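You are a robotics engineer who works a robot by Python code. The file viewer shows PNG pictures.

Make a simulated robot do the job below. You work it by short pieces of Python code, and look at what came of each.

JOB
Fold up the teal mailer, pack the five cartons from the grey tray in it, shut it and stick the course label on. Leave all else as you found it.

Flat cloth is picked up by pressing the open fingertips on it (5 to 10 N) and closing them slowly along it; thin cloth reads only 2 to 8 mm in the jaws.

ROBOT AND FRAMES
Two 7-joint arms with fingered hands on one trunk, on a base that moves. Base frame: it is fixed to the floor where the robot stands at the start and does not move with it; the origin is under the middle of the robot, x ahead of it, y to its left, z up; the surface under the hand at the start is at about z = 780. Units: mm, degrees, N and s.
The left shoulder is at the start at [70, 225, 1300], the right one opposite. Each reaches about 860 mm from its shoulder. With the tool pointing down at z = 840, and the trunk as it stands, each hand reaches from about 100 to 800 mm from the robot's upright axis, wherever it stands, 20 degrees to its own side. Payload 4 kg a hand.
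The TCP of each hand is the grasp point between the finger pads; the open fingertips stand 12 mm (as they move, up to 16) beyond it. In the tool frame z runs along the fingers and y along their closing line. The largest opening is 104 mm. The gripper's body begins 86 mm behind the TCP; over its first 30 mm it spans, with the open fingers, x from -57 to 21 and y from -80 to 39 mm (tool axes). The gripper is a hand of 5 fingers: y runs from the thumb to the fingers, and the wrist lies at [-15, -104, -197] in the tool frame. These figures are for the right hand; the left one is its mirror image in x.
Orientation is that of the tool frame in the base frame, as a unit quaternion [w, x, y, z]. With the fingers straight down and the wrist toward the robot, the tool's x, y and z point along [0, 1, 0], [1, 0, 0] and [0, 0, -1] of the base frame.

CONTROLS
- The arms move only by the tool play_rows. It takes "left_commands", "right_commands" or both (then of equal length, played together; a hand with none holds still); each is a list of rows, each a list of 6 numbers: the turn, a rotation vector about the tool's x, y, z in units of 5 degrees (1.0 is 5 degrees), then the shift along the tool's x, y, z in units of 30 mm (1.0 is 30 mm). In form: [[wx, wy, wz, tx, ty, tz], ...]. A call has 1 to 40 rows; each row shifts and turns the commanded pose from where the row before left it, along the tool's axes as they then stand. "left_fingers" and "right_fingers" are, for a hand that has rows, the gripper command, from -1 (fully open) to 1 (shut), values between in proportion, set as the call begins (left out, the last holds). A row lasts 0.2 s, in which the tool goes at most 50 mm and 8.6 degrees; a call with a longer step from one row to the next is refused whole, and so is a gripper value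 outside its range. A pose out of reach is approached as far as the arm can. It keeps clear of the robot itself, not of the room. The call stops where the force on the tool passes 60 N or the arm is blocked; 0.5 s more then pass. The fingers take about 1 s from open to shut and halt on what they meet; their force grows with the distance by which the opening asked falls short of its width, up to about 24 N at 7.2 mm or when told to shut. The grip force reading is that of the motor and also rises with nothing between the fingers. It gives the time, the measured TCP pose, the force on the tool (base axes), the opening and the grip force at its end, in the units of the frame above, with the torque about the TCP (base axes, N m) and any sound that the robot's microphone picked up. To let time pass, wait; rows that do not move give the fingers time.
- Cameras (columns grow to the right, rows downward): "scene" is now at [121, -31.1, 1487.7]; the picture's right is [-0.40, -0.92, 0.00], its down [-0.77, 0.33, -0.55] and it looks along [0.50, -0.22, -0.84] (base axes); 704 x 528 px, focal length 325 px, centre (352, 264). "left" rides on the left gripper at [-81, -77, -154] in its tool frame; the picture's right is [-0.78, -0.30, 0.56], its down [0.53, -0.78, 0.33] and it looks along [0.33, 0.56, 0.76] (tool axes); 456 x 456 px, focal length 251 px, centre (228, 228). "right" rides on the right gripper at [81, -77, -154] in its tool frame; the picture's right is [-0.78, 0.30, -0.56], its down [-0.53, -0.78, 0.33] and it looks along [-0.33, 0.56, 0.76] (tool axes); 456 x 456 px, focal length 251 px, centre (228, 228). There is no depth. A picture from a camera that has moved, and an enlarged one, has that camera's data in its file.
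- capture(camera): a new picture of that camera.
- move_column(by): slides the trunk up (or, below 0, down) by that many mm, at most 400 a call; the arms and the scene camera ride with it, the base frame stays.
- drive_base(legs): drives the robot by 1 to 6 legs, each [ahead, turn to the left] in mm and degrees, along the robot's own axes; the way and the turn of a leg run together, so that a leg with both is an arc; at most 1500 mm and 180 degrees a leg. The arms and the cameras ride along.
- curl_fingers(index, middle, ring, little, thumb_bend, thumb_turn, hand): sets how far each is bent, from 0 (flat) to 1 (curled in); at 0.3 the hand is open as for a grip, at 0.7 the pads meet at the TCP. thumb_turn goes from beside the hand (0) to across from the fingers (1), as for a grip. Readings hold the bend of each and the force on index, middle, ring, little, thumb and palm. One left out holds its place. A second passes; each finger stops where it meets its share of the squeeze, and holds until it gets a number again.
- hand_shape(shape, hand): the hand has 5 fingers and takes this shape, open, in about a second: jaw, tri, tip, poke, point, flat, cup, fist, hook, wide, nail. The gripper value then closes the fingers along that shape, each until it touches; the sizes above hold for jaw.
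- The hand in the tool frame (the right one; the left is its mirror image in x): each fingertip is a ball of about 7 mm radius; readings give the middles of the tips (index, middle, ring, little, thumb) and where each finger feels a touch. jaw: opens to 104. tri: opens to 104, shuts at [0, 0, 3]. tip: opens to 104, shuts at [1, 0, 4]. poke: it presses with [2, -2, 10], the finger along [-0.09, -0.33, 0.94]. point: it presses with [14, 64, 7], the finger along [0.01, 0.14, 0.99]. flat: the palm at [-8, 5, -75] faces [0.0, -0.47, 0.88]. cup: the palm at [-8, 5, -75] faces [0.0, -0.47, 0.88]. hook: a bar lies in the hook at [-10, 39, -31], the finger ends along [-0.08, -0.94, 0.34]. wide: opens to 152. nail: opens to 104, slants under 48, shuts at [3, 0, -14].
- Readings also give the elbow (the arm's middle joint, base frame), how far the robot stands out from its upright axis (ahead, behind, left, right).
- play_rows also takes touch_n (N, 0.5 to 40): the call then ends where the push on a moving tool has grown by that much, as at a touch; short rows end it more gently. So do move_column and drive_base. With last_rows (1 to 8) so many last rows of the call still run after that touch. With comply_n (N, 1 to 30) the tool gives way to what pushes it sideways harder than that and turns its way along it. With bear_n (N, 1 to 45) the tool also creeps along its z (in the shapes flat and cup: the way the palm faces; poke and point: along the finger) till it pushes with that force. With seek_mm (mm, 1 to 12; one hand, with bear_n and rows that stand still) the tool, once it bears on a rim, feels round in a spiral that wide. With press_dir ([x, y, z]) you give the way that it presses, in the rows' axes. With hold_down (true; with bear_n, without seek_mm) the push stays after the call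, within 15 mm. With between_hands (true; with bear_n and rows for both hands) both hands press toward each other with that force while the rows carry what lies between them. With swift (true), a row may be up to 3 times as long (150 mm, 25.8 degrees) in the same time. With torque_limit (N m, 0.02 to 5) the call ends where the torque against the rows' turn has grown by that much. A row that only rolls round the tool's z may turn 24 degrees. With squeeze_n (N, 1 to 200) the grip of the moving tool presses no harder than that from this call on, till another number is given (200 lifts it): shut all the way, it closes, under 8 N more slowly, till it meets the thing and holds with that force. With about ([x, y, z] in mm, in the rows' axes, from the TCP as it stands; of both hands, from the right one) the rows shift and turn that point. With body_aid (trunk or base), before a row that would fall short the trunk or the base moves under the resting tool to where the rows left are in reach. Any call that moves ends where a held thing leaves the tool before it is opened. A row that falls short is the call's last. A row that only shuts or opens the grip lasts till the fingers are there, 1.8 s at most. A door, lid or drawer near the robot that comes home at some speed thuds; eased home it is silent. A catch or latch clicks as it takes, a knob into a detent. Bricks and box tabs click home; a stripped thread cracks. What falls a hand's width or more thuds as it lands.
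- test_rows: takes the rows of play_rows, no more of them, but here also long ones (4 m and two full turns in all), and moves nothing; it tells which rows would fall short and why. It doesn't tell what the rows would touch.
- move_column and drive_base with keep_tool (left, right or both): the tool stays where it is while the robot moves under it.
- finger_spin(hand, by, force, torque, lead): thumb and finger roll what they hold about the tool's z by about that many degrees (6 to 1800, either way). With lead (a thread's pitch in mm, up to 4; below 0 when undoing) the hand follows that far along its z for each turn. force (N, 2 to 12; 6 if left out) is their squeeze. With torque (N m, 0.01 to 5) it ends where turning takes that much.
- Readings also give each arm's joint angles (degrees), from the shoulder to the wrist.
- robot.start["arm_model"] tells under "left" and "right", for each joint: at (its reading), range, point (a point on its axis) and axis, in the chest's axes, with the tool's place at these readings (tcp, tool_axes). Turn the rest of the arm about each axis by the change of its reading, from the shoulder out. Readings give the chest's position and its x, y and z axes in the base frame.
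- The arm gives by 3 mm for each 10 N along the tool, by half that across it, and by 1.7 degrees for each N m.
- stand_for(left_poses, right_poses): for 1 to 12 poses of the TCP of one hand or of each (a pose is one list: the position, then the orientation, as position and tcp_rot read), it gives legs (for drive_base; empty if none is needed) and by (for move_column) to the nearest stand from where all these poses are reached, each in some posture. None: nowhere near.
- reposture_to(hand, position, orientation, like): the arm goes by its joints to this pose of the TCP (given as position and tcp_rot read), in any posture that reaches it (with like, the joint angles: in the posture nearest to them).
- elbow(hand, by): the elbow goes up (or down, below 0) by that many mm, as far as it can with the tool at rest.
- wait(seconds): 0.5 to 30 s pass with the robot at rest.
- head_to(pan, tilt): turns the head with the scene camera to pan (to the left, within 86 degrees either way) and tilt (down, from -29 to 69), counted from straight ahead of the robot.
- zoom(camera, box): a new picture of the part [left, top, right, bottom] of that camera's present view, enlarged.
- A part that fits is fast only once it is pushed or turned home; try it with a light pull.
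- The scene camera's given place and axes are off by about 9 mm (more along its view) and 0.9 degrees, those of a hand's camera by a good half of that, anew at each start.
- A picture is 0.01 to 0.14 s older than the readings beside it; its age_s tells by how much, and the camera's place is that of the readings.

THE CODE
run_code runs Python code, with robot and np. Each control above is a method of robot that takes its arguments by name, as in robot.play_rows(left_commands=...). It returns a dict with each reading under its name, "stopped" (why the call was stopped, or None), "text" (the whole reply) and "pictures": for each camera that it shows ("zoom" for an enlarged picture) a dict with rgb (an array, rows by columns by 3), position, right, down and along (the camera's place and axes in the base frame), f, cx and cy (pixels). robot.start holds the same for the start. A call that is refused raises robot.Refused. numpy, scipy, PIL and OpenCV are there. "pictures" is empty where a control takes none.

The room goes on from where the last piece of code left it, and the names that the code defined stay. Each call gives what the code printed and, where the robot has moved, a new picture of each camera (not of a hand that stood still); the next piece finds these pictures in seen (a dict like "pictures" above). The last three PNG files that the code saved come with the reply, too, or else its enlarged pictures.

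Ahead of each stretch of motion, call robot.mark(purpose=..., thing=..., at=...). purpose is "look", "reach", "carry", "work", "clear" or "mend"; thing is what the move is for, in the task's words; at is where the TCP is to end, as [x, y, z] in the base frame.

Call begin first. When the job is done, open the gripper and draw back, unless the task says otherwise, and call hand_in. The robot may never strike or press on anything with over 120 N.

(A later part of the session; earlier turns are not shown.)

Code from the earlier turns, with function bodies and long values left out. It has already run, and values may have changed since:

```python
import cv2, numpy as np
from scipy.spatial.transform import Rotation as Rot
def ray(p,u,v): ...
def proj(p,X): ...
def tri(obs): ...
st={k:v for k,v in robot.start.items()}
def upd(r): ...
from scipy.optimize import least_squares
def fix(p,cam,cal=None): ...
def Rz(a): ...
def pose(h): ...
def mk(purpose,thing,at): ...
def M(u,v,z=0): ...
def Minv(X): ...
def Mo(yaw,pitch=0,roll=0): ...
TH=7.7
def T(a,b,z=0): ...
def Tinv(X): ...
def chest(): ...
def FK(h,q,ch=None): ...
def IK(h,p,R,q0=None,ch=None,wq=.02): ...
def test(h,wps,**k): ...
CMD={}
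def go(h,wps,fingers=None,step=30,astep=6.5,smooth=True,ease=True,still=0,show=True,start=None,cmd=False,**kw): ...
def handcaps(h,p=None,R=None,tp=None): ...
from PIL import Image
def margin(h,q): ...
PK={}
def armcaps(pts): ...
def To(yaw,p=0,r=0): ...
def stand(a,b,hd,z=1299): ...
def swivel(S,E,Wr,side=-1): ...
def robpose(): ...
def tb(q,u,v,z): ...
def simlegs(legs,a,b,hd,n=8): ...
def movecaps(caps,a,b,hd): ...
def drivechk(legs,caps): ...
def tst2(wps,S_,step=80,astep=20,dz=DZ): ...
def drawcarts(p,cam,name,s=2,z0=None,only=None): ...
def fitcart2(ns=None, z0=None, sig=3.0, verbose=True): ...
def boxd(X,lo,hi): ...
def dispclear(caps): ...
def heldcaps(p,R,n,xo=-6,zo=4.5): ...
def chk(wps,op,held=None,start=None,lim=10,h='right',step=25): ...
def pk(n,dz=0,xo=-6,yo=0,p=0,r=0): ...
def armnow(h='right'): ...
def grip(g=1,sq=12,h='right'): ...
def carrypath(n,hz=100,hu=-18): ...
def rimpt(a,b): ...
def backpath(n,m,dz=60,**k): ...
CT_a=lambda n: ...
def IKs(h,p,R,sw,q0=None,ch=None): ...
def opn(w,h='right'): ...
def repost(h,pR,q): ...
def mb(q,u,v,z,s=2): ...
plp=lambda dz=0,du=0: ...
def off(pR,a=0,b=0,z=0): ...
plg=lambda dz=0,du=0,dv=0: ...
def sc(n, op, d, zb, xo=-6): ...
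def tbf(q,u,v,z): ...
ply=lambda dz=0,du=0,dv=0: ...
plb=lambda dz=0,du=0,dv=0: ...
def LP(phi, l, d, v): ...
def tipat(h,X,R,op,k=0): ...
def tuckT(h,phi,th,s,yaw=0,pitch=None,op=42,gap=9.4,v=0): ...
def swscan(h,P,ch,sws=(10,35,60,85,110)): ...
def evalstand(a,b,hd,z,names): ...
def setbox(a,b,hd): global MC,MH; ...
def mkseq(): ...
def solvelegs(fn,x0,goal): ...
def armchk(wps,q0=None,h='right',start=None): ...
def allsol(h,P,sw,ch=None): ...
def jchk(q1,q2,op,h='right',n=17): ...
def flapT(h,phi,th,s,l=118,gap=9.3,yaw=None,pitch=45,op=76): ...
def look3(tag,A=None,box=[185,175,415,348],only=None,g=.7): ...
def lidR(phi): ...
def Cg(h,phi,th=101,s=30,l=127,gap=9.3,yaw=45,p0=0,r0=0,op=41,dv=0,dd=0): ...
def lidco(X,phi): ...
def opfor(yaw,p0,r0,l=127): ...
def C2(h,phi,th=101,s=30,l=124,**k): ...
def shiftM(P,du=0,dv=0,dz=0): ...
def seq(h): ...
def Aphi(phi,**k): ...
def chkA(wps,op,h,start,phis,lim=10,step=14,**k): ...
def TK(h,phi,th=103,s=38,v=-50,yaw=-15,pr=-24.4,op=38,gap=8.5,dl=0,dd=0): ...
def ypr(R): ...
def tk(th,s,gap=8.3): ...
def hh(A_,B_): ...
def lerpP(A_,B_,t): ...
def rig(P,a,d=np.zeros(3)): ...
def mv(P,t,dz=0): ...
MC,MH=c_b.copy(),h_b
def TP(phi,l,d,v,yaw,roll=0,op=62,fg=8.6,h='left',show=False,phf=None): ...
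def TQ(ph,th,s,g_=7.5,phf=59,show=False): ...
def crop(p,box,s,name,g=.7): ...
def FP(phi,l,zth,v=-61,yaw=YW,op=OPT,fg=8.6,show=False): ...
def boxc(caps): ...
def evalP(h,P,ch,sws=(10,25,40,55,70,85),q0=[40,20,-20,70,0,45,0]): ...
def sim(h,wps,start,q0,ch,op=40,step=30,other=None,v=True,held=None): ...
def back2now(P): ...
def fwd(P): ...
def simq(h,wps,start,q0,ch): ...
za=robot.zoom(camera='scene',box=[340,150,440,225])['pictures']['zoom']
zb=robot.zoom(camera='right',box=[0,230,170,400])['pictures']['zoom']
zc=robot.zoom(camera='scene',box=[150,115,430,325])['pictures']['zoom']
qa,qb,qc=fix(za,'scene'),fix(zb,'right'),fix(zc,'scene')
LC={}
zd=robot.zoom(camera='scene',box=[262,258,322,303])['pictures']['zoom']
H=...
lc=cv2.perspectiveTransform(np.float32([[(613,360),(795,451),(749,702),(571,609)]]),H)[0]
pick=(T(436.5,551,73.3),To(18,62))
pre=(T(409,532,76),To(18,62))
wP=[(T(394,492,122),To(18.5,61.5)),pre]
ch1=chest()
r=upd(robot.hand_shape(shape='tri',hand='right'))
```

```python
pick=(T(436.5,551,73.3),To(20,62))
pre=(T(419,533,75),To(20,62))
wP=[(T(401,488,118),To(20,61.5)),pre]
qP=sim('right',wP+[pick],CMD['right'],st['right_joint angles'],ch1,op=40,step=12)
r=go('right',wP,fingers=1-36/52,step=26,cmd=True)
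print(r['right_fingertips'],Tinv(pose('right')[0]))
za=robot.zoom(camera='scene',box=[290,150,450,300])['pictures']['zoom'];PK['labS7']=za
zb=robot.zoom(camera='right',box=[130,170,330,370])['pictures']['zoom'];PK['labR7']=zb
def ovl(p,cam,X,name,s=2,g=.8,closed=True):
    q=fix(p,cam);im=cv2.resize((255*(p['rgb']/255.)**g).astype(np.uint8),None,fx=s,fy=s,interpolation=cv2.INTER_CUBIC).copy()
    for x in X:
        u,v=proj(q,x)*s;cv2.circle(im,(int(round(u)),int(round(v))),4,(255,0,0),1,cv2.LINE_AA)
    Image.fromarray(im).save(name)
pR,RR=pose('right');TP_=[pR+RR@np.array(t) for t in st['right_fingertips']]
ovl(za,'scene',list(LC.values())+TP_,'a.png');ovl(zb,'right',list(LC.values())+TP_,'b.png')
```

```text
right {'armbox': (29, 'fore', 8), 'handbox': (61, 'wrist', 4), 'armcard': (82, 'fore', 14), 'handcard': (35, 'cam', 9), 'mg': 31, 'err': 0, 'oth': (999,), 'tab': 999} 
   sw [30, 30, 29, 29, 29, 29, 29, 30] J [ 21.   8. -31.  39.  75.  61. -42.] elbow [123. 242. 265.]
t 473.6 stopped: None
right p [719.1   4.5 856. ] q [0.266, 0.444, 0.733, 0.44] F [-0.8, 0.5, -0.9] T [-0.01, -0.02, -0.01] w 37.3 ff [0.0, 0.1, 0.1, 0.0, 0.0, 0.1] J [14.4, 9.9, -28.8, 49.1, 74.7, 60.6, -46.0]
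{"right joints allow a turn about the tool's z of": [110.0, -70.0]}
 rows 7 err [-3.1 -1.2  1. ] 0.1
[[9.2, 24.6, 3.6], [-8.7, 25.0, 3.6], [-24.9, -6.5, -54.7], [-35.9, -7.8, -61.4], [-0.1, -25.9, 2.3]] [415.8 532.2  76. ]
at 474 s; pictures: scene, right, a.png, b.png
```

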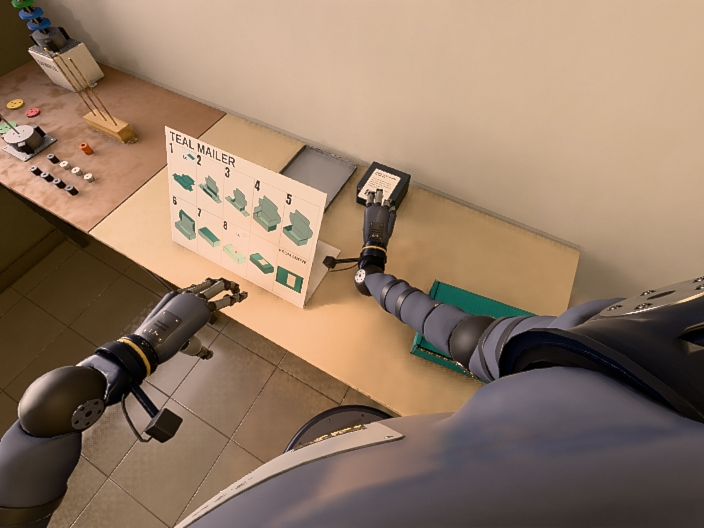

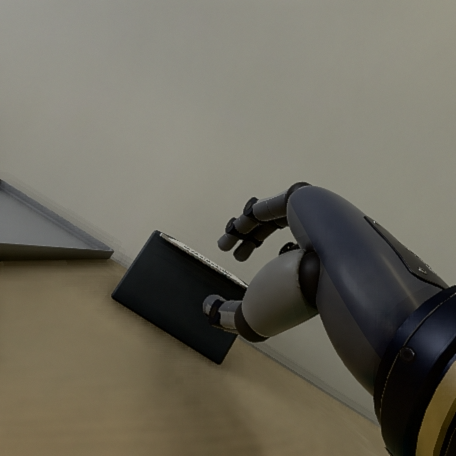

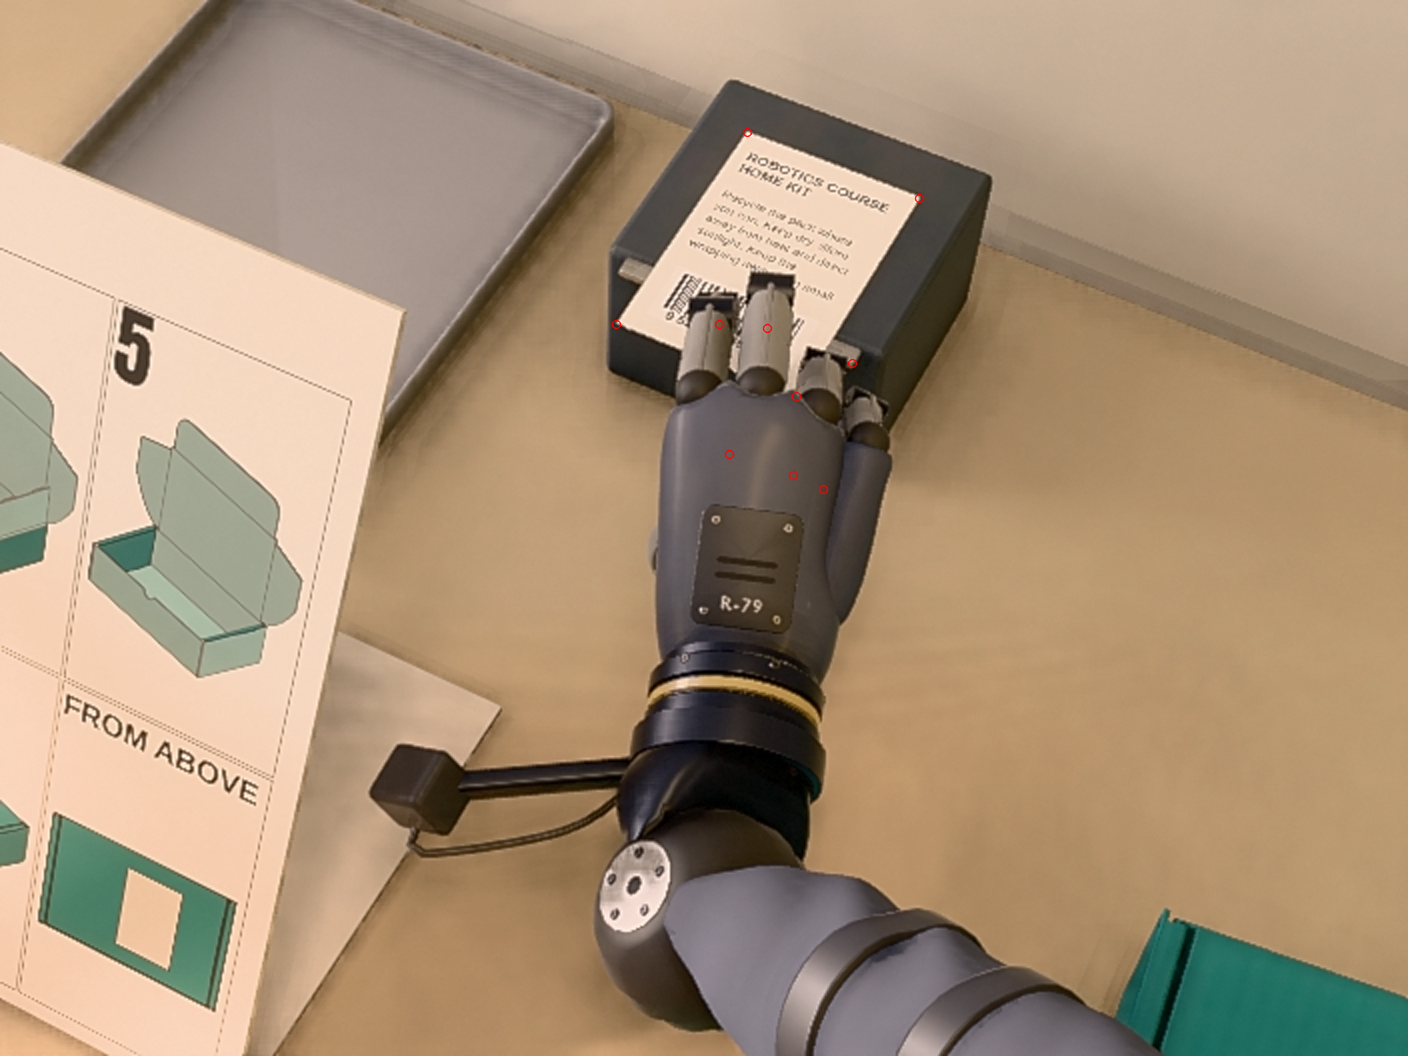

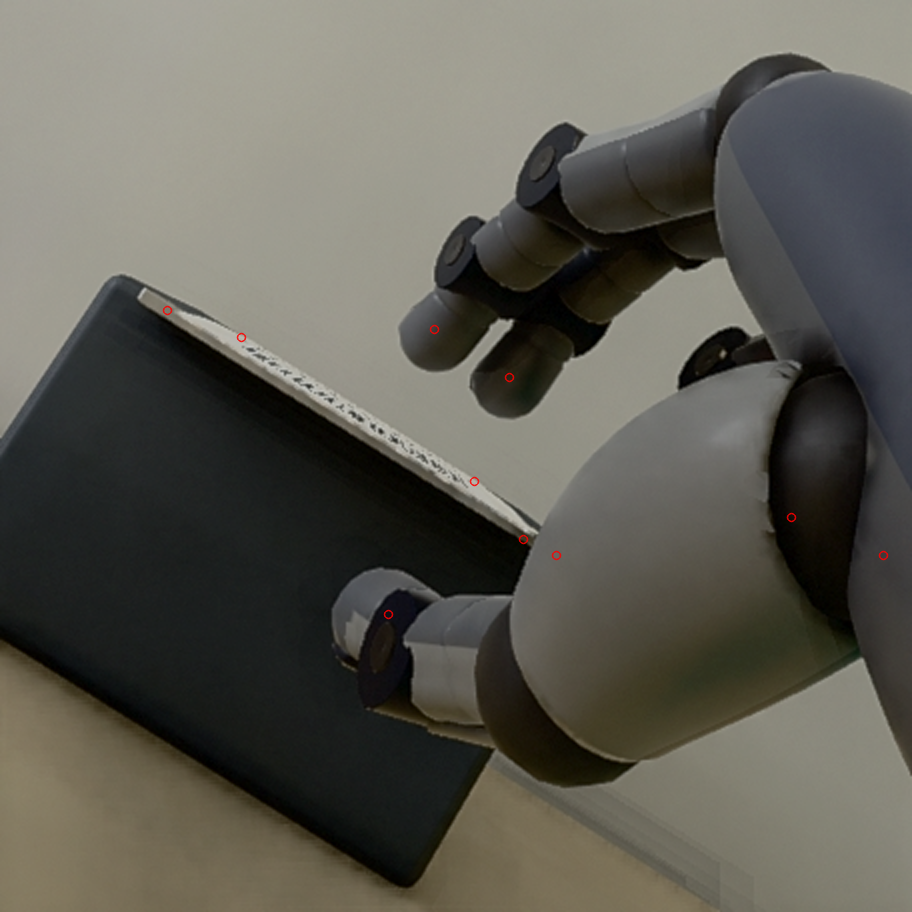

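```python
errR=pose('right')[0]-CMD['right'][0]
pick=(T(438,551,75)-errR,To(20,62))
r=go('right',[pick],step=12,cmd=True);print(Tinv(pose('right')[0]))
if not r['stopped'] and np.linalg.norm(r['right_wrist_force'])<3:
    r=grip(1,10,'right');print(st['right_fingertips'],st['right_touch'],st['right_grasp_force'])
za=robot.zoom(camera='scene',box=[330,150,430,225])['pictures']['zoom'];PK['labS8']=za
zb=robot.zoom(camera='right',box=[130,170,330,370])['pictures']['zoom'];PK['labR8']=zb
ovl(za,'scene',list(LC.values()),'a.png');ovl(zb,'right',list(LC.values()),'b.png')
```

```text
t 474.9 stopped: None
right p [740.9  27.5 856. ] q [0.266, 0.444, 0.733, 0.441] F [-0.2, 0.5, 0.9] T [-0.03, -0.02, -0.01] w 37.4 ff [0.1, 0.1, 0.0, 0.0, 0.0, 0.1] J [21.1, 8.1, -29.4, 38.9, 73.2, 60.2, -41.5]
{"right joints allow a turn about the tool's z of": [150.0, -80.0]}
 rows 4 err [-0.8  0.2  2. ] 0.1
[440.5 552.1  76. ]
t 477.0 stopped: None
right p [742.1  26.8 857.4] q [0.267, 0.444, 0.732, 0.442] F [1.1, 0.8, 2.2] T [0.07, -0.04, 0.0] w 1.2 ff [4.4, 2.9, 0.0, 0.0, 2.6, 0.0] J [21.0, 8.2, -29.4, 39.1, 73.2, 60.2, -41.5]
{'left_mean force': [0.04, -0.17, 0.04], 'right_mean force': [-0.23, -0.05, 0.57], 'right_touch': [[9.4, 3.1, 6.3], [-7.0, 3.8, 8.4], None, None, [-0.2, -3.0, -5.0]], "right joints allow a turn about the tool's z of": [150.0, -80.0]}
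[[8.8, 7.5, 3.5], [-9.1, 7.9, 3.9], [-24.9, -6.6, -56.3], [-36.2, -7.9, -62.9], [0.0, -7.1, 2.1]]
[[8.8, 7.5, 3.5], [-9.1, 7.9, 3.9], [-24.9, -6.6, -56.3], [-36.2, -7.9, -62.9], [0.0, -7.1, 2.1]] [[9.4, 3.1, 6.3], [-7.0, 3.8, 8.4], None, None, [-0.2, -3.0, -5.0]] 10.2
at 477 s; pictures: scene, right, a.png, b.png
```

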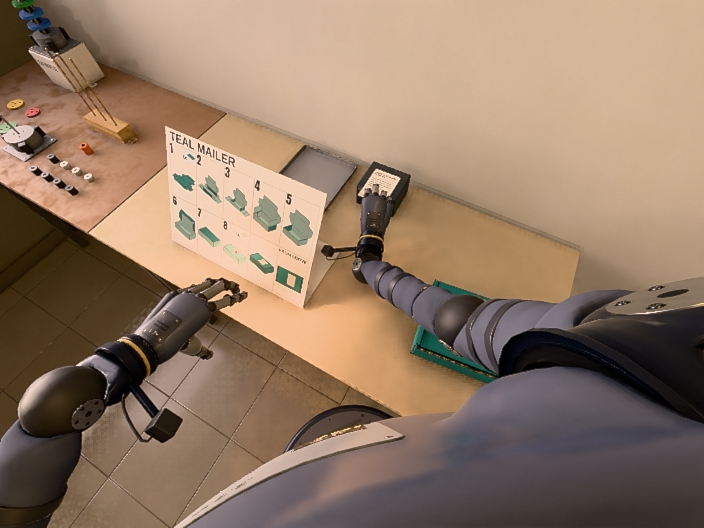

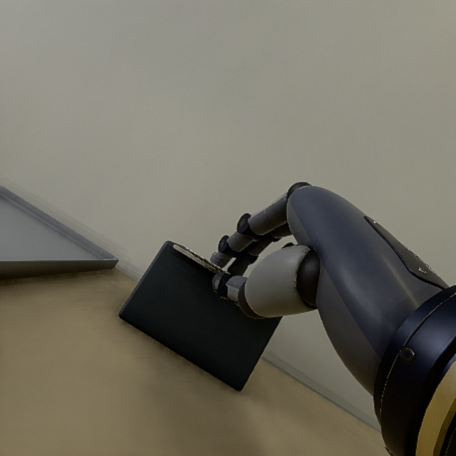

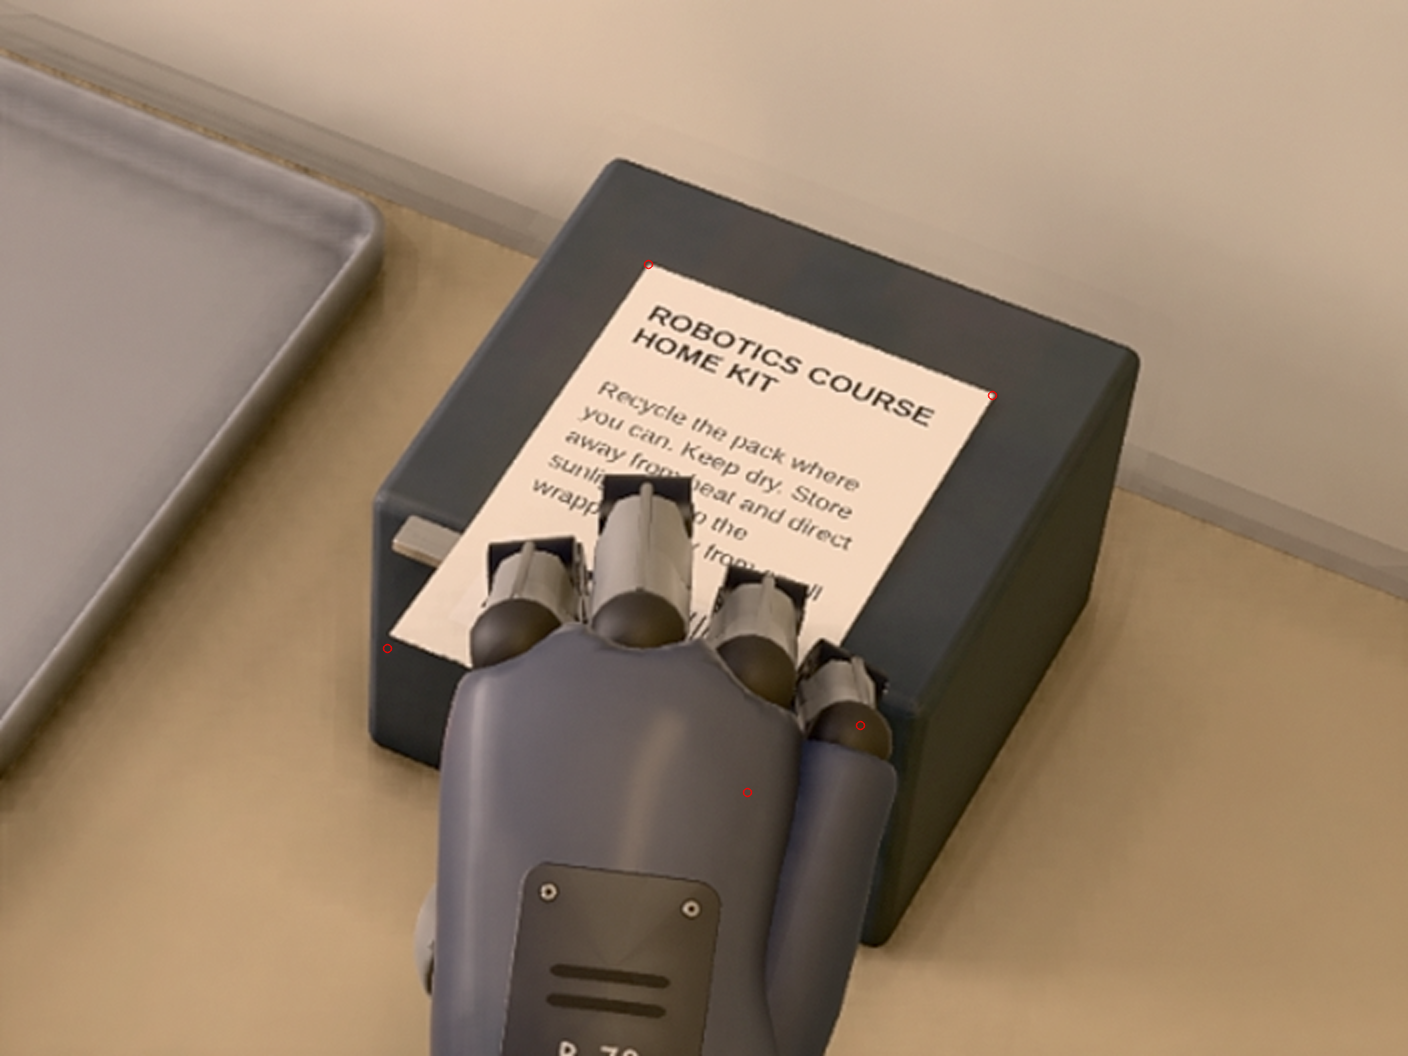

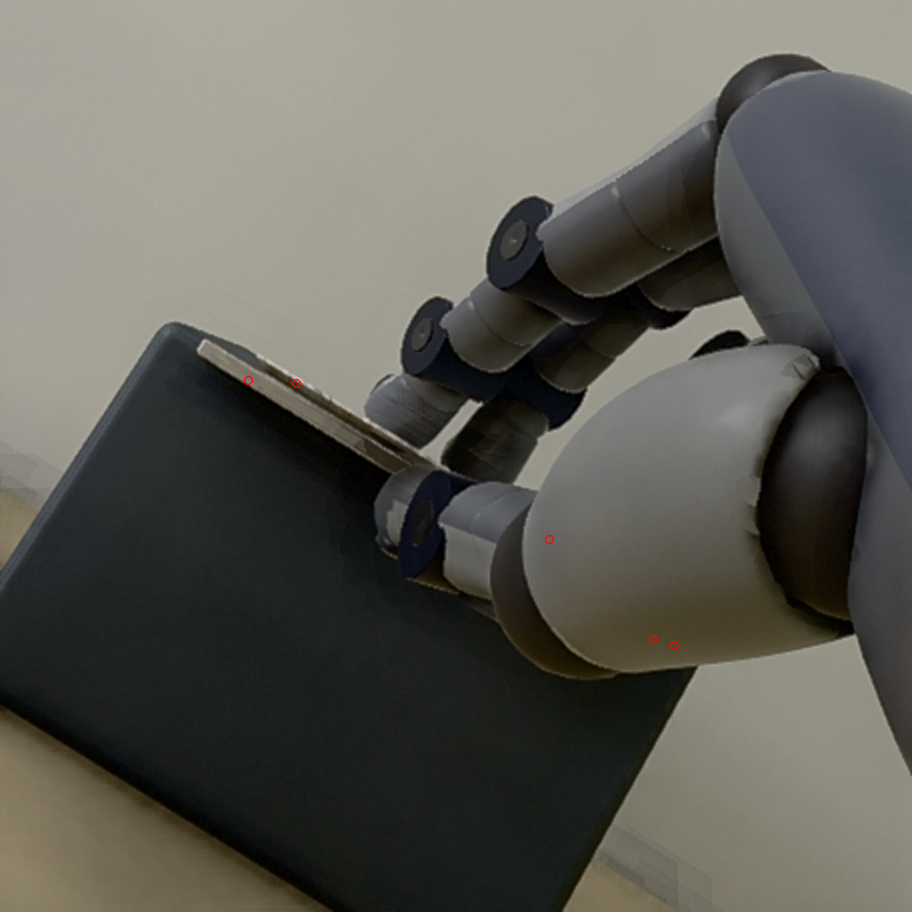

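```python
P1=off(CMD['right'],-3,0,20)
mk('work','course label',P1[0])
r=go('right',[P1],step=5,cmd=True,touch_n=8,still=0);print(Tinv(pose('right')[0]),r.get('heard') if 'heard' in r['text'] else None)
def lookL(tag,box=[330,150,430,225],X=()):
    za=robot.zoom(camera='scene',box=box)['pictures']['zoom'];PK['labS'+tag]=za
    zb=robot.zoom(camera='right',box=[100,140,340,380])['pictures']['zoom'];PK['labR'+tag]=zb
    ovl(za,'scene',X,'a.png');ovl(zb,'right',X,'b.png')
lookL('9',X=list(LC.values()))
```

```text
t 478.6 stopped: None
right p [738.3  25.4 874.9] q [0.267, 0.445, 0.733, 0.44] F [-0.3, 0.5, 0.7] T [-0.02, 0.02, 0.02] w 1.2 ff [3.9, 3.2, 0.0, 0.0, 7.0, 0.0] J [17.6, 9.5, -27.2, 48.5, 75.0, 57.6, -47.9]
{'right_touch': [[7.6, 0.0, 2.4], [-9.7, 1.1, 2.9], None, None, [-0.3, -0.5, 2.3]], "right joints allow a turn about the tool's z of": [130.0, -70.0]}
 rows 6 err [-0.4 -1.5  0.9] 0.2
[437.6 550.4  94.9] None
at 479 s; pictures: scene, right, a.png, b.png
```

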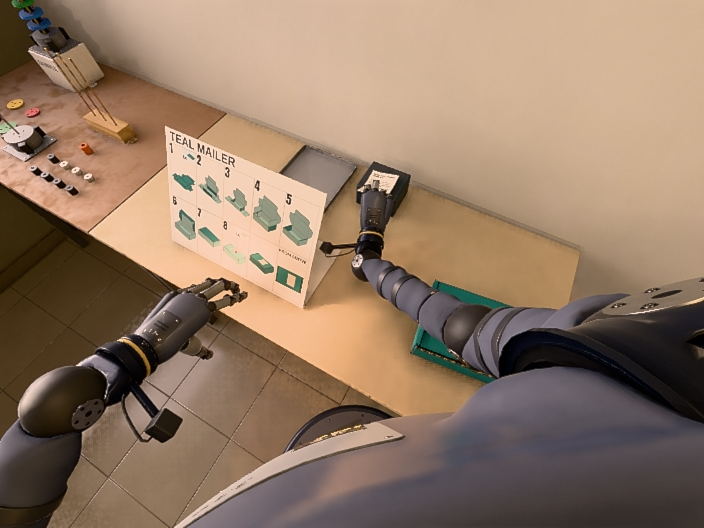

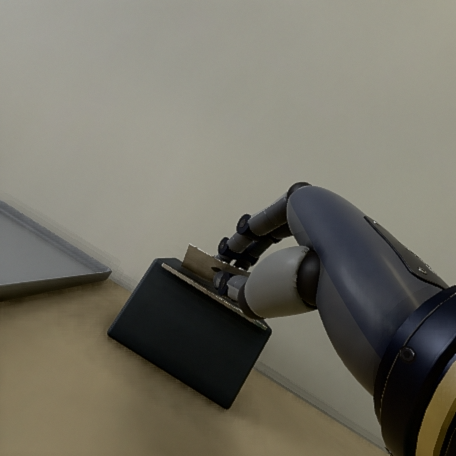

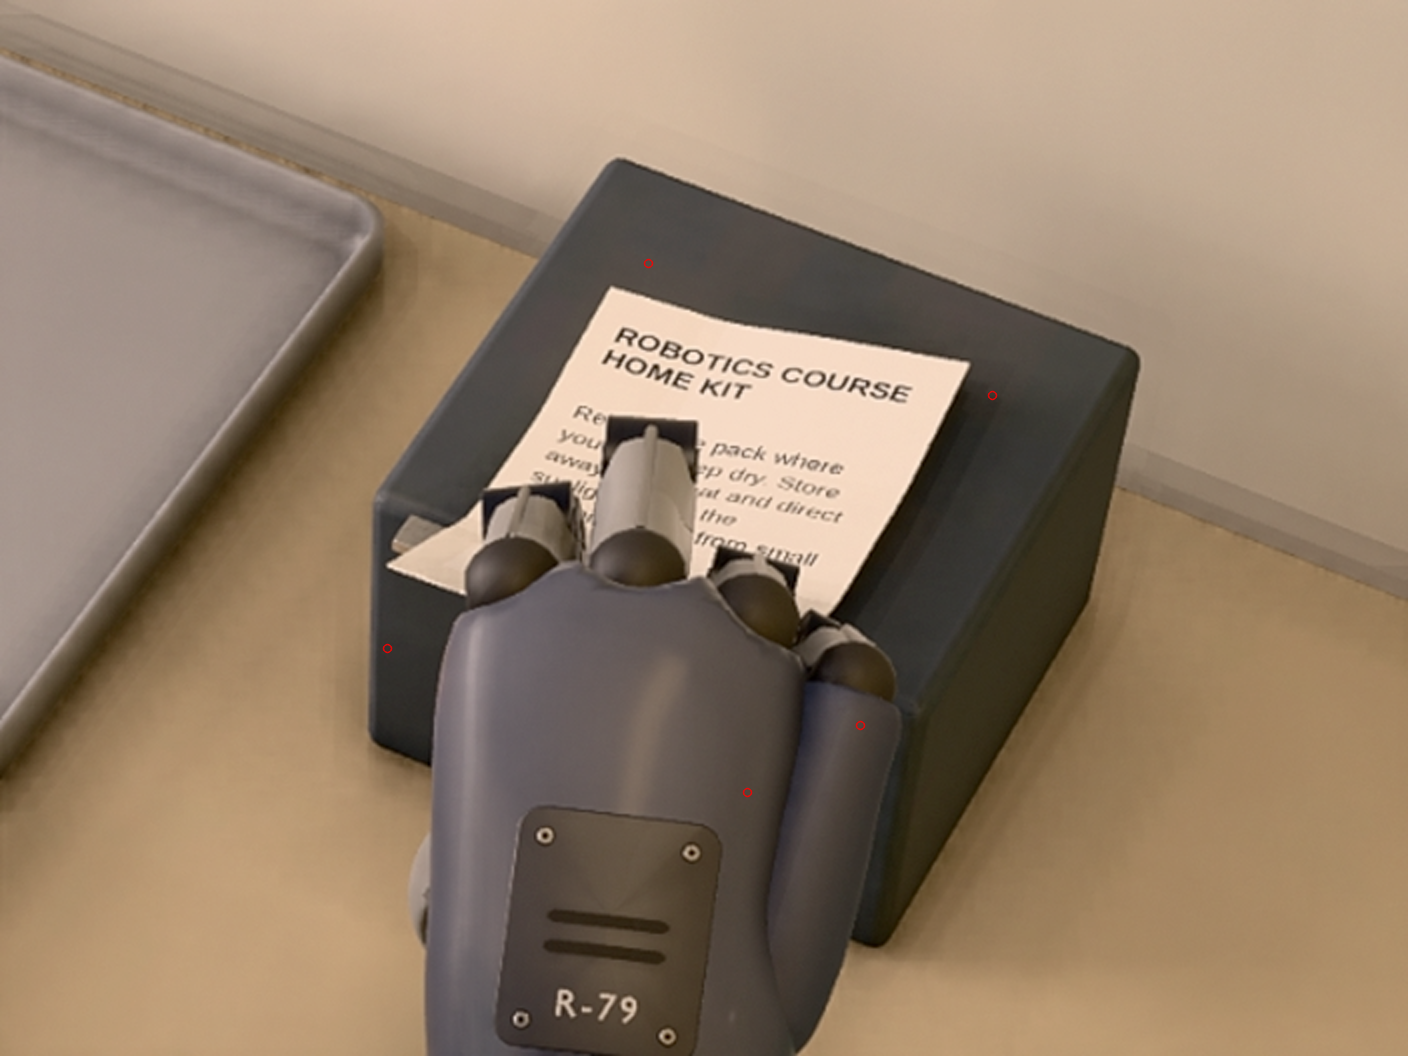

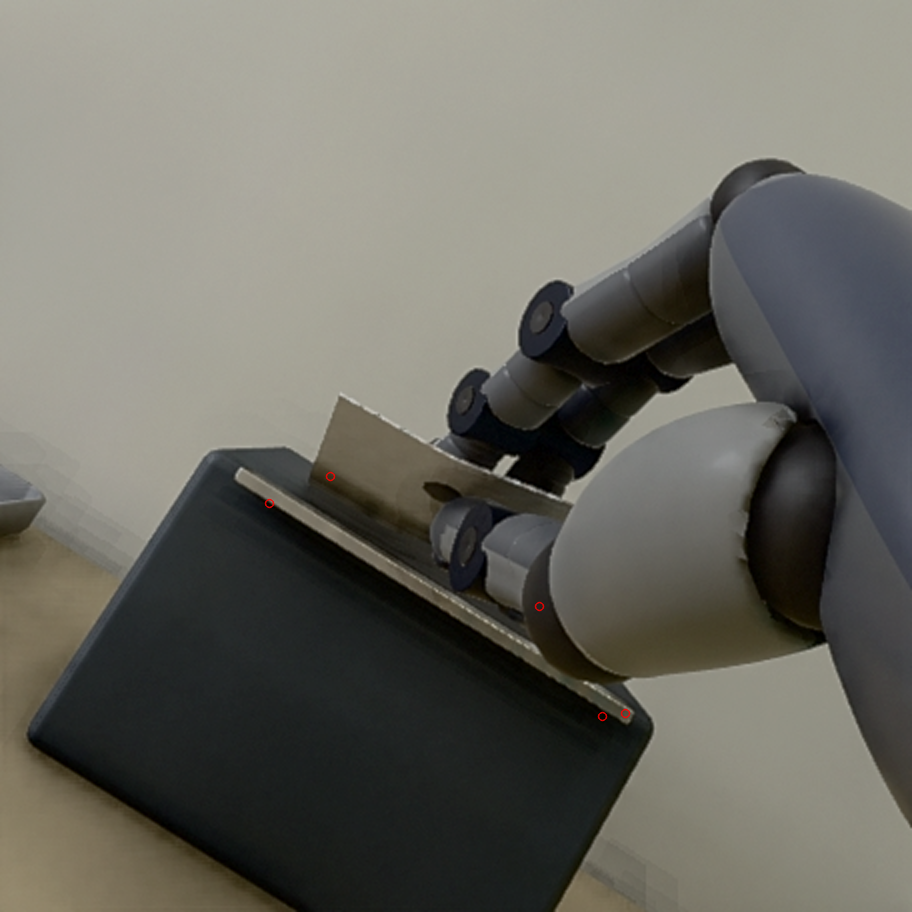

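```python
R_=To(20,62)
w=[(T(441,540,122),R_),(T(436,500,165),R_),(T(400,440,200),R_)]
sim('right',w,CMD['right'],st['right_joint angles'],chest(),op=0,step=12)
mk('carry','course label',w[-1][0])
r=go('right',w,step=22,cmd=True,still=1);print(Tinv(pose('right')[0]))
lookL('10',box=[350,130,490,235])
crop(seen['left'] if False else robot.capture(camera='left')['pictures']['left'],[200,0,400,200],4,'c.png')
```

```text
right {'armbox': (59, 'fore', 0), 'handbox': (93, 'wrist', 9), 'armcard': (78, 'fore', 0), 'handcard': (27, 'cam', 4), 'mg': 33, 'err': 0, 'oth': (999,), 'tab': 999} 
   sw [27, 26, 26, 27, 28, 28, 29, 29] J [ -9.  20. -15.  98.  89.  50. -73.] elbow [ 73.  69. 255.]
t 481.1 stopped: None
right p [716.4 -88.6 981.6] q [0.265, 0.444, 0.734, 0.441] F [-0.5, -0.7, 0.1] T [-0.02, -0.02, -0.01] w 1.4 ff [3.7, 3.3, 0.1, 0.0, 6.7, 0.0] J [-9.1, 21.7, -16.5, 98.3, 90.6, 51.3, -73.5]
{'right_touch': [[9.0, -0.6, 3.6], [-8.6, 1.1, 2.5], None, None, [0.3, 0.4, 2.1]], "right joints allow a turn about the tool's z of": [90.0, -100.0]}
 rows 11 err [0.6 0.4 1.6] 0.2
[400.6 440.3 201.6]
at 481 s; pictures: scene, right, a.png, b.png, c.png
```

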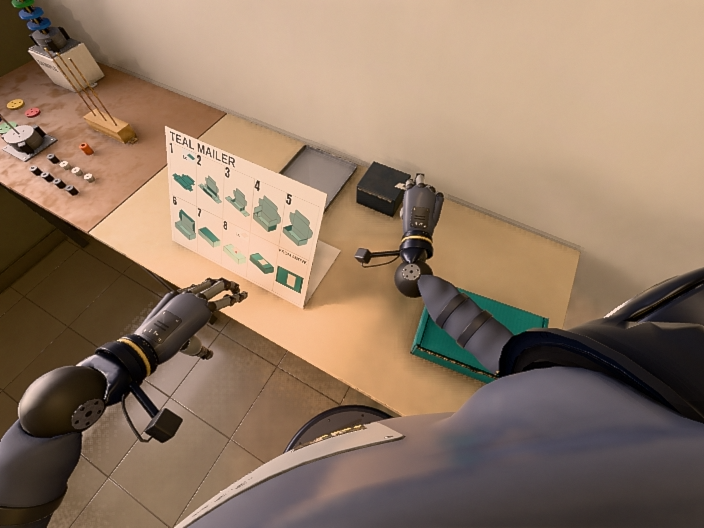

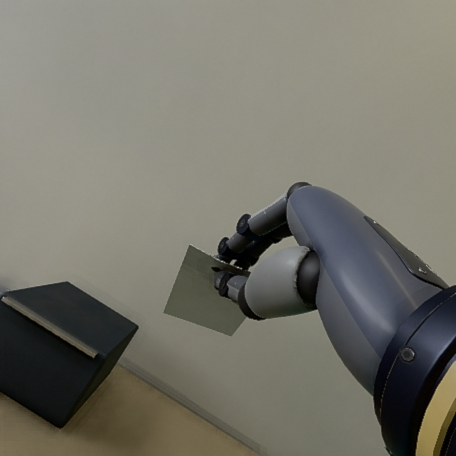

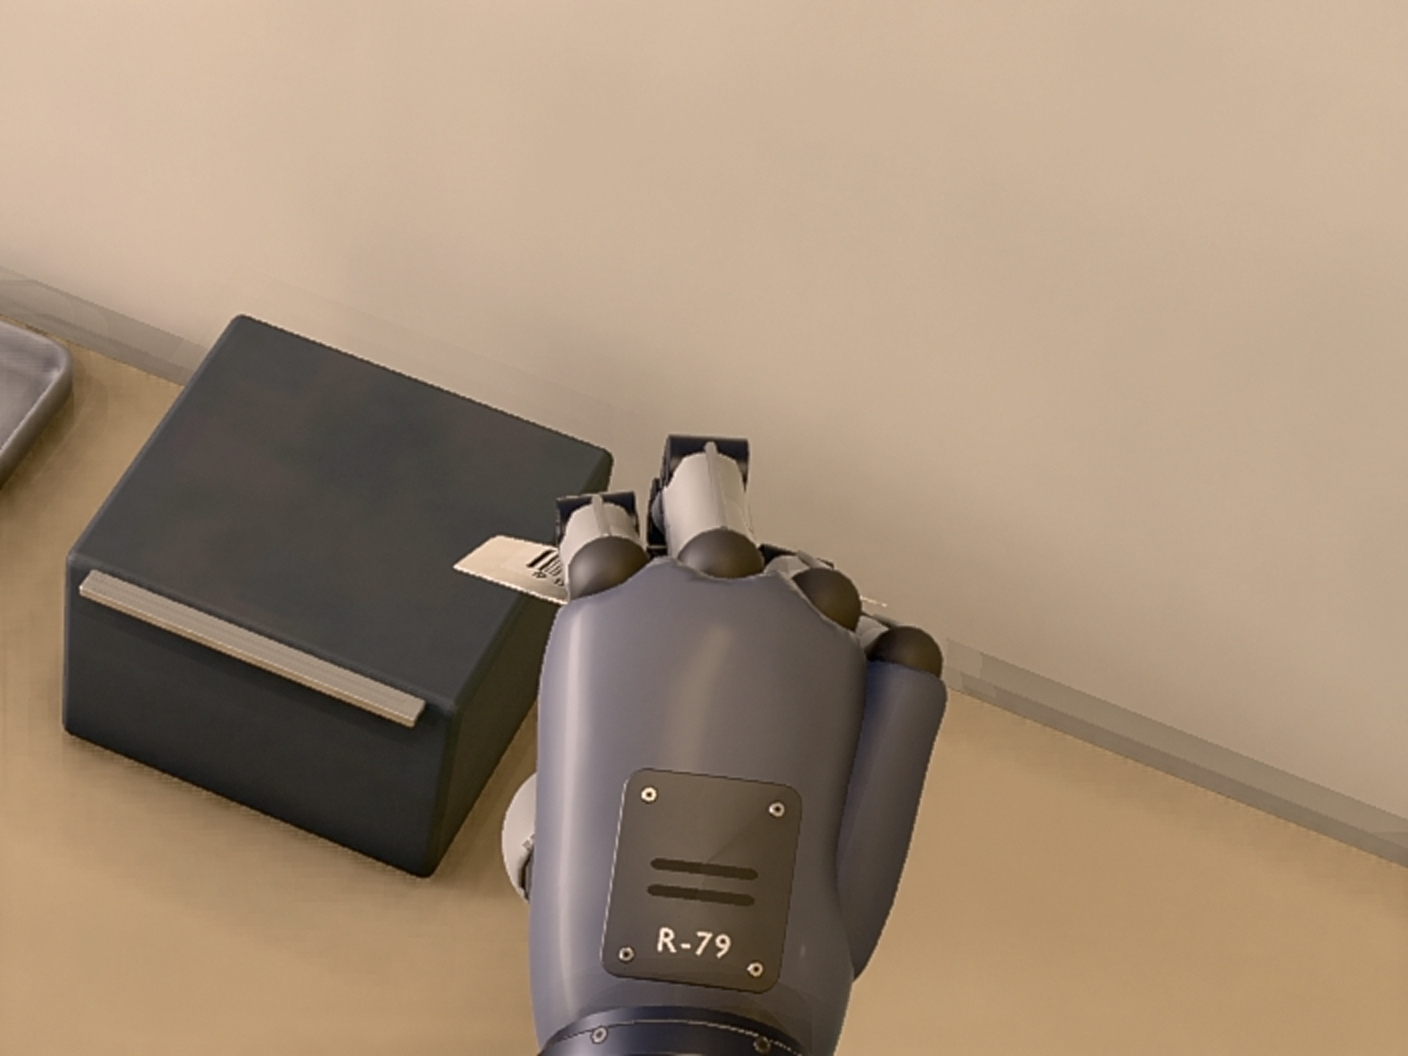

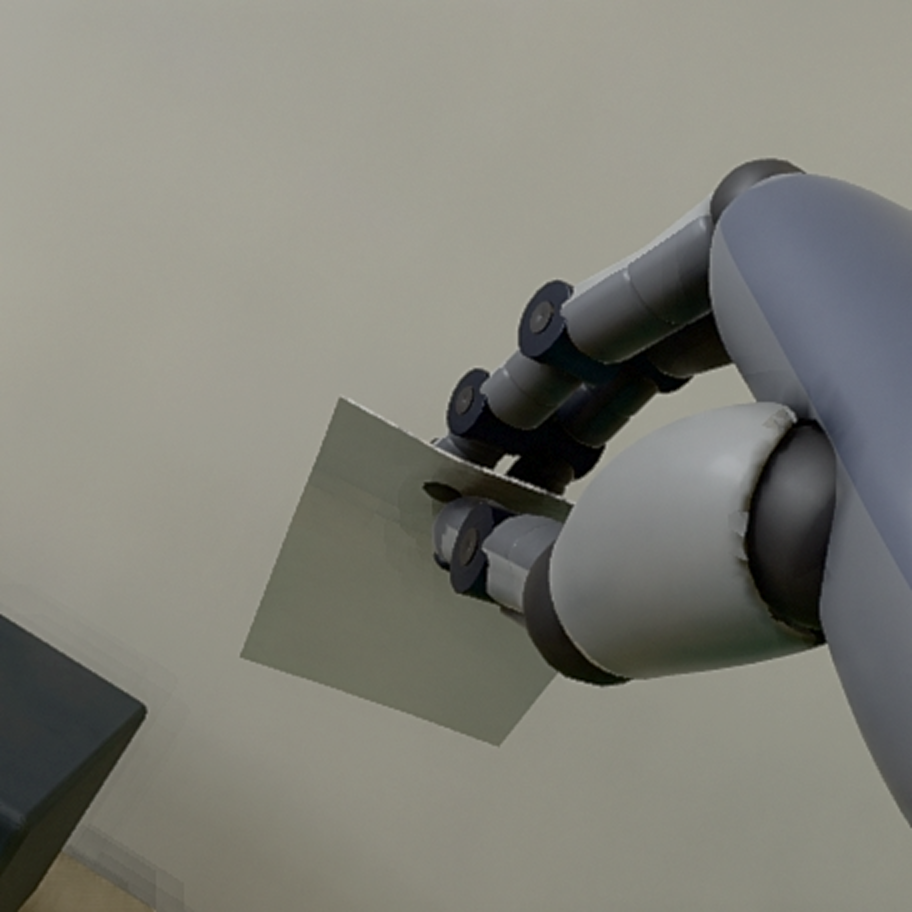

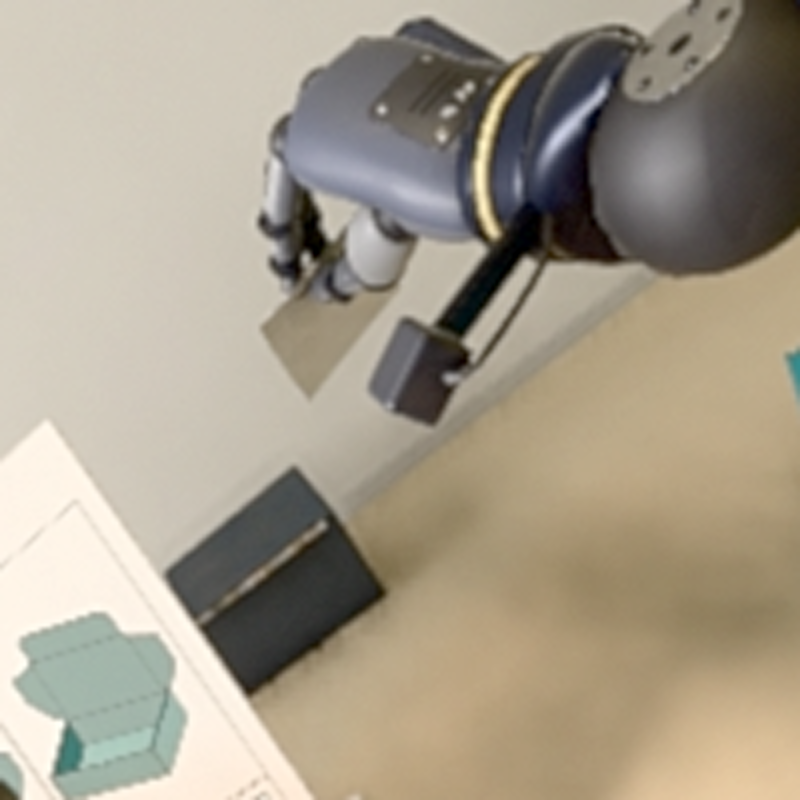

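```python
qa,qb=fix(PK['labS10'],'scene'),fix(PK['labR10'],'right');pl_=robot.capture(camera='left')['pictures']['left'];PK['labL10']=pl_;ql=fix(pl_,'left')
L_=lambda u,v:(ql,200+u/4,v/4)
pR,RR=pose('right');LH={}
for n,o in(('NL',[(qa,454/2,567/2),(qb,341/2,397/2),L_(261,327)]),('FL',[(qb,241/2,656/2),L_(310,400)]),('FR',[(qa,886/2,605/2),(qb,499/2,745/2)])):
    X,res=tri(o);LH[n]=X;print(n,(Tinv(X)-Tinv(pR)).round(1),'tool',(RR.T@(X-pR)).round(1),res)
print(np.linalg.norm(LH['NL']-LH['FL']),np.linalg.norm(LH['FR']-LH['FL']),np.linalg.norm(LH['NL']-LH['FR']))
# depth from known sizes
def f(x):
    FL=qb['position']+x[0]*ray(qb,241/2,656/2);FR=qb['position']+x[1]*ray(qb,499/2,745/2)
    return [np.linalg.norm(FL-LH['NL'])-113,np.linalg.norm(FL-FR)-76,np.linalg.norm(FR-LH['NL'])-np.hypot(113,76)]
s=least_squares(f,[280,290]);print(s.x,s.fun)
for d,uv in zip(s.x,((241,656),(499,745))):
    X=qb['position']+d*ray(qb,uv[0]/2,uv[1]/2);print((Tinv(X)-Tinv(pR)).round(1))
```

```text
NL [-14.6  35.4   2.7] tool [38.2  1.5 -2.6] [array([0.5, 1.6]), array([-0.2,  2. ]), array([-0.7, -0.2])]
FL [ 55.   28.7 -65.2] tool [  8.  -28.6  85. ] [array([ 0.3, -0.3]), array([0. , 0.1])]
FR [ 79.  -44.6 -55.8] tool [-69.1 -21.3  78.2] [array([-0.3, -0.5]), array([0.3, 0.4])]
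97.3760921320268 77.7195264912835 136.248982948732
[280.1 290.3] [-0.  -0.3  0.1]
[ 71.8  29.6 -70. ]
[ 79.3 -44.4 -55.8]
at 481 s; pictures: none, as the robot has not moved
```

```python
LH['FL']=qb['position']+s.x[0]*ray(qb,241/2,656/2);LH['FR']=qb['position']+s.x[1]*ray(qb,499/2,745/2);LH['NR']=LH['NL']+LH['FR']-LH['FL']
LT={k:RR.T@(v-pR) for k,v in LH.items()};print({k:v.round(1) for k,v in LT.items()})
def labpose(LT,sig,far=(57,-20,72)):
    e2=LT['FL']-LT['FR'];e2/=np.linalg.norm(e2);e1=LT['FL']-LT['NL'];e1-=e2*(e1@e2);e1/=np.linalg.norm(e1)
    Bt=np.stack([e1,e2,np.cross(e1,e2)],1);Bw=Rz(MH)@Rot.from_euler('y',sig,degrees=True).as_matrix()
    R=Bw@Bt.T;return (M(*far)-R@((LT['FL']+LT['FR'])/2),R)
for sg in (45,40,35,30,25):
    P=labpose(LT,sg);print(sg,Minv(P[0]).round(1),ypr(P[1]),'wrist',Tinv(P[0]+P[1]@np.array([-15,-104,-197.])).round())
c_,h_=robpose();t0_=Tinv(c_)[:2];hd0=h_-TH;ch0=chest()
Pt=labpose(LT,36);Pe=(M(-44,-20,96),labpose(LT,33)[1])
pressP=(M(35,-20,82),Mo(-62,12))
for legs in ([[-70,-26]],[[-90,-30]],[[-82,-38]]):
    S2=simlegs(legs,*t0_,hd0,20)[-1];ch1=stand(*S2,1345);s_=fwd(CMD['right']);print('###',np.round(S2),Tinv(s_[0]).round())
    q=sim('right',[shiftM(Pt,10,0,35),Pt,Pe,shiftM(Pe,-60,-20,10)],s_,st['right_joint angles'],ch1,op=0)
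    q=sim('left',[shiftM(pressP,0,40,60),pressP,shiftM(pressP,15,-28,0)],fwd(CMD['left']),st['left_joint angles'],ch1,op=0,other=handcaps('right',*Pe))
    caps=[]
    for h in('left','right'): caps+=armcaps(FK(h,np.array(st[h+'_joint angles']))[2])+handcaps(h)
    print(drivechk(legs,caps))
```

```text
{'NL': array([38.2,  1.5, -2.6]), 'FL': array([  3. , -25.2, 101.4]), 'FR': array([-69. , -21.1,  78.4]), 'NR': array([-33.8,   5.6, -25.5])}
45 [-12.7 -17.2 141.6] (np.float64(-6.0), np.float64(58.6), np.float64(22.8)) wrist [  5.  66. 147.]
40 [-18.5 -17.2 135.3] (np.float64(-7.0), np.float64(63.6), np.float64(24.0)) wrist [ -0.  65. 122.]
35 [-23.7 -17.2 128.5] (np.float64(-8.5), np.float64(68.5), np.float64(25.6)) wrist [-3. 65. 97.]
30 [-28.3 -17.2 121.2] (np.float64(-11.0), np.float64(73.4), np.float64(28.2)) wrist [-4. 65. 72.]
25 [-32.3 -17.2 113.6] (np.float64(-15.5), np.float64(78.3), np.float64(32.9)) wrist [-3. 65. 46.]
### [-263.  211.   25.] [367. 114. 199.]
right {'armbox': (75, 'fore', 0), 'handbox': (6, 'thumb', 8), 'armcard': (406, 'fore', 0), 'handcard': (329, 'cam', 0), 'mg': 35, 'err': 0, 'oth': (999,), 'tab': 15} 
   sw [32, 36, 46, 56, 57, 79] J [-27.  31. -41.  85.  54.  80. -25.] elbow [-146. -160.  301.]
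left {'armbox': (132, 'fore', 14), 'handbox': (-4, 'thumb', 14), 'armcard': (187, 'fore', 8), 'handcard': (156, 'f3d', 1), 'mg': 1, 'err': 0, 'oth': (47, 'thenar', 'f1m', 14), 'tab': 999} 
   sw [38, 30, 26, 24, 23, 22, 21, 19] J [ 38. -22. -57.  40.  55. -38. -46.] elbow [-61. 398. 335.]
[(123, 'cam', -215, 47), (80, 'fore-oL', -215, 47)]
### [-281.  201.   21.] [341.  61. 199.]
right {'armbox': (81, 'fore', 0), 'handbox': (6, 'thumb', 9), 'armcard': (438, 'fore', 0), 'handcard': (361, 'cam', 1), 'mg': 39, 'err': 0, 'oth': (999,), 'tab': 17} 
   sw [31, 32, 37, 50, 50, 51] J [-21.  31. -44.  84.  54.  76. -26.] elbow [-164. -166.  290.]
left {'armbox': (132, 'fore', 13), 'handbox': (-4, 'thumb', 13), 'armcard': (189, 'fore', 8), 'handcard': (176, 'f3d', 1), 'mg': 3, 'err': 0, 'oth': (47, 'thenar', 'f1m', 13), 'tab': 999} 
   sw [38, 31, 27, 26, 25, 24, 22, 19] J [ 37. -20. -49.  41.  52. -40. -48.] elbow [-67. 388. 330.]
[(129, 'cam', -217, 46), (80, 'fore-oL', -217, 46)]
### [-277.  211.   13.] [319. -15. 199.]
right {'armbox': (87, 'fore', 0), 'handbox': (6, 'thumb', 10), 'armcard': (450, 'fore', 4), 'handcard': (374, 'cam', 4), 'mg': 43, 'err': 0, 'oth': (999,), 'tab': 15} 
   sw [30, 28, 29, 37, 46, 47, 51] J [-15.  32. -50.  83.  53.  72. -25.] elbow [-184. -164.  283.]
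left {'armbox': (132, 'fore', 11), 'handbox': (-4, 'thumb', 11), 'armcard': (187, 'fore', 6), 'handcard': (190, 'f3d', 0), 'mg': 13, 'err': 0, 'oth': (47, 'thenar', 'f1m', 11), 'tab': 999} 
   sw [38, 32, 29, 27, 26, 24, 21] J [ 33. -10. -48.  54.  45. -42. -37.] elbow [-59. 416. 303.]
[(136, 'cam', -216, 45), (79, 'fore-oL', -216, 45)]
at 481 s; pictures: none, as the robot has not moved
```

```python
legs=[[-70,-36]]
q=np.array(st['right_joint angles'],float)
for a,b,hd in simlegs(legs,*t0_,hd0,9):
    ch1=stand(a,b,hd,1345);q,e=IK('right',*CMD['right'],q,ch1);pts=FK('right',q,ch1)[2];print(round(hd),q.round(),round(e),round(margin('right',q)),round(swivel(pts[1],pts[3],pts[5],-1)),boxc(armcaps(pts)),Tinv(pts[3]).round())
Lc=movecaps(handcaps('left')+armcaps(FK('left',np.array(st['left_joint angles']))[2]),a,b,hd)
q=sim('right',[shiftM(Pt,25,25,40),Pt,Pe,shiftM(Pe,-60,-20,10)],CMD['right'],q,ch1,op=0,other=Lc)
print(hh(Lc,handcaps('right')+armcaps(pts)))
```

```text
47 [ -4.  19. -20.  95.  90.  49. -74.] 0 42 28 (84, 'fore') [ 70.  70. 251.]
43 [  1.  17. -23.  91.  88.  47. -74.] 0 40 25 (83, 'fore') [ 60.  74. 247.]
39 [  5.  14. -26.  86.  87.  45. -74.] 0 37 22 (83, 'fore') [ 52.  78. 246.]
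35 [ 10.  11. -29.  82.  86.  43. -73.] 0 34 21 (84, 'fore') [ 44.  83. 247.]
31 [ 14.   8. -32.  76.  84.  42. -71.] 0 31 20 (84, 'fore') [ 36.  88. 250.]
27 [ 18.   5. -36.  71.  82.  41. -69.] 0 28 19 (84, 'fore') [ 30.  93. 256.]
23 [ 22.   1. -39.  64.  80.  41. -66.] 0 24 19 (84, 'fore') [ 25.  98. 265.]
19 [ 26.  -3. -42.  57.  78.  40. -62.] 0 20 20 (84, 'fore') [ 20. 105. 277.]
15 [ 31.  -7. -46.  49.  75.  41. -57.] 0 16 22 (84, 'fore') [ 16. 113. 292.]
right {'armbox': (59, 'fore', 5), 'handbox': (6, 'thumb', 13), 'armcard': (194, 'fore', 0), 'handcard': (116, 'cam', 0), 'mg': 20, 'err': 0, 'oth': (16, 'cam', 'f0d', 3), 'tab': 15} 
   sw [21, 21, 24, 29, 37, 47, 53, 55] J [-16.  34. -53.  84.  56.  76. -26.] elbow [-161. -167.  290.]
(25, 'f0d', 'fore')
at 481 s; pictures: none, as the robot has not moved
```

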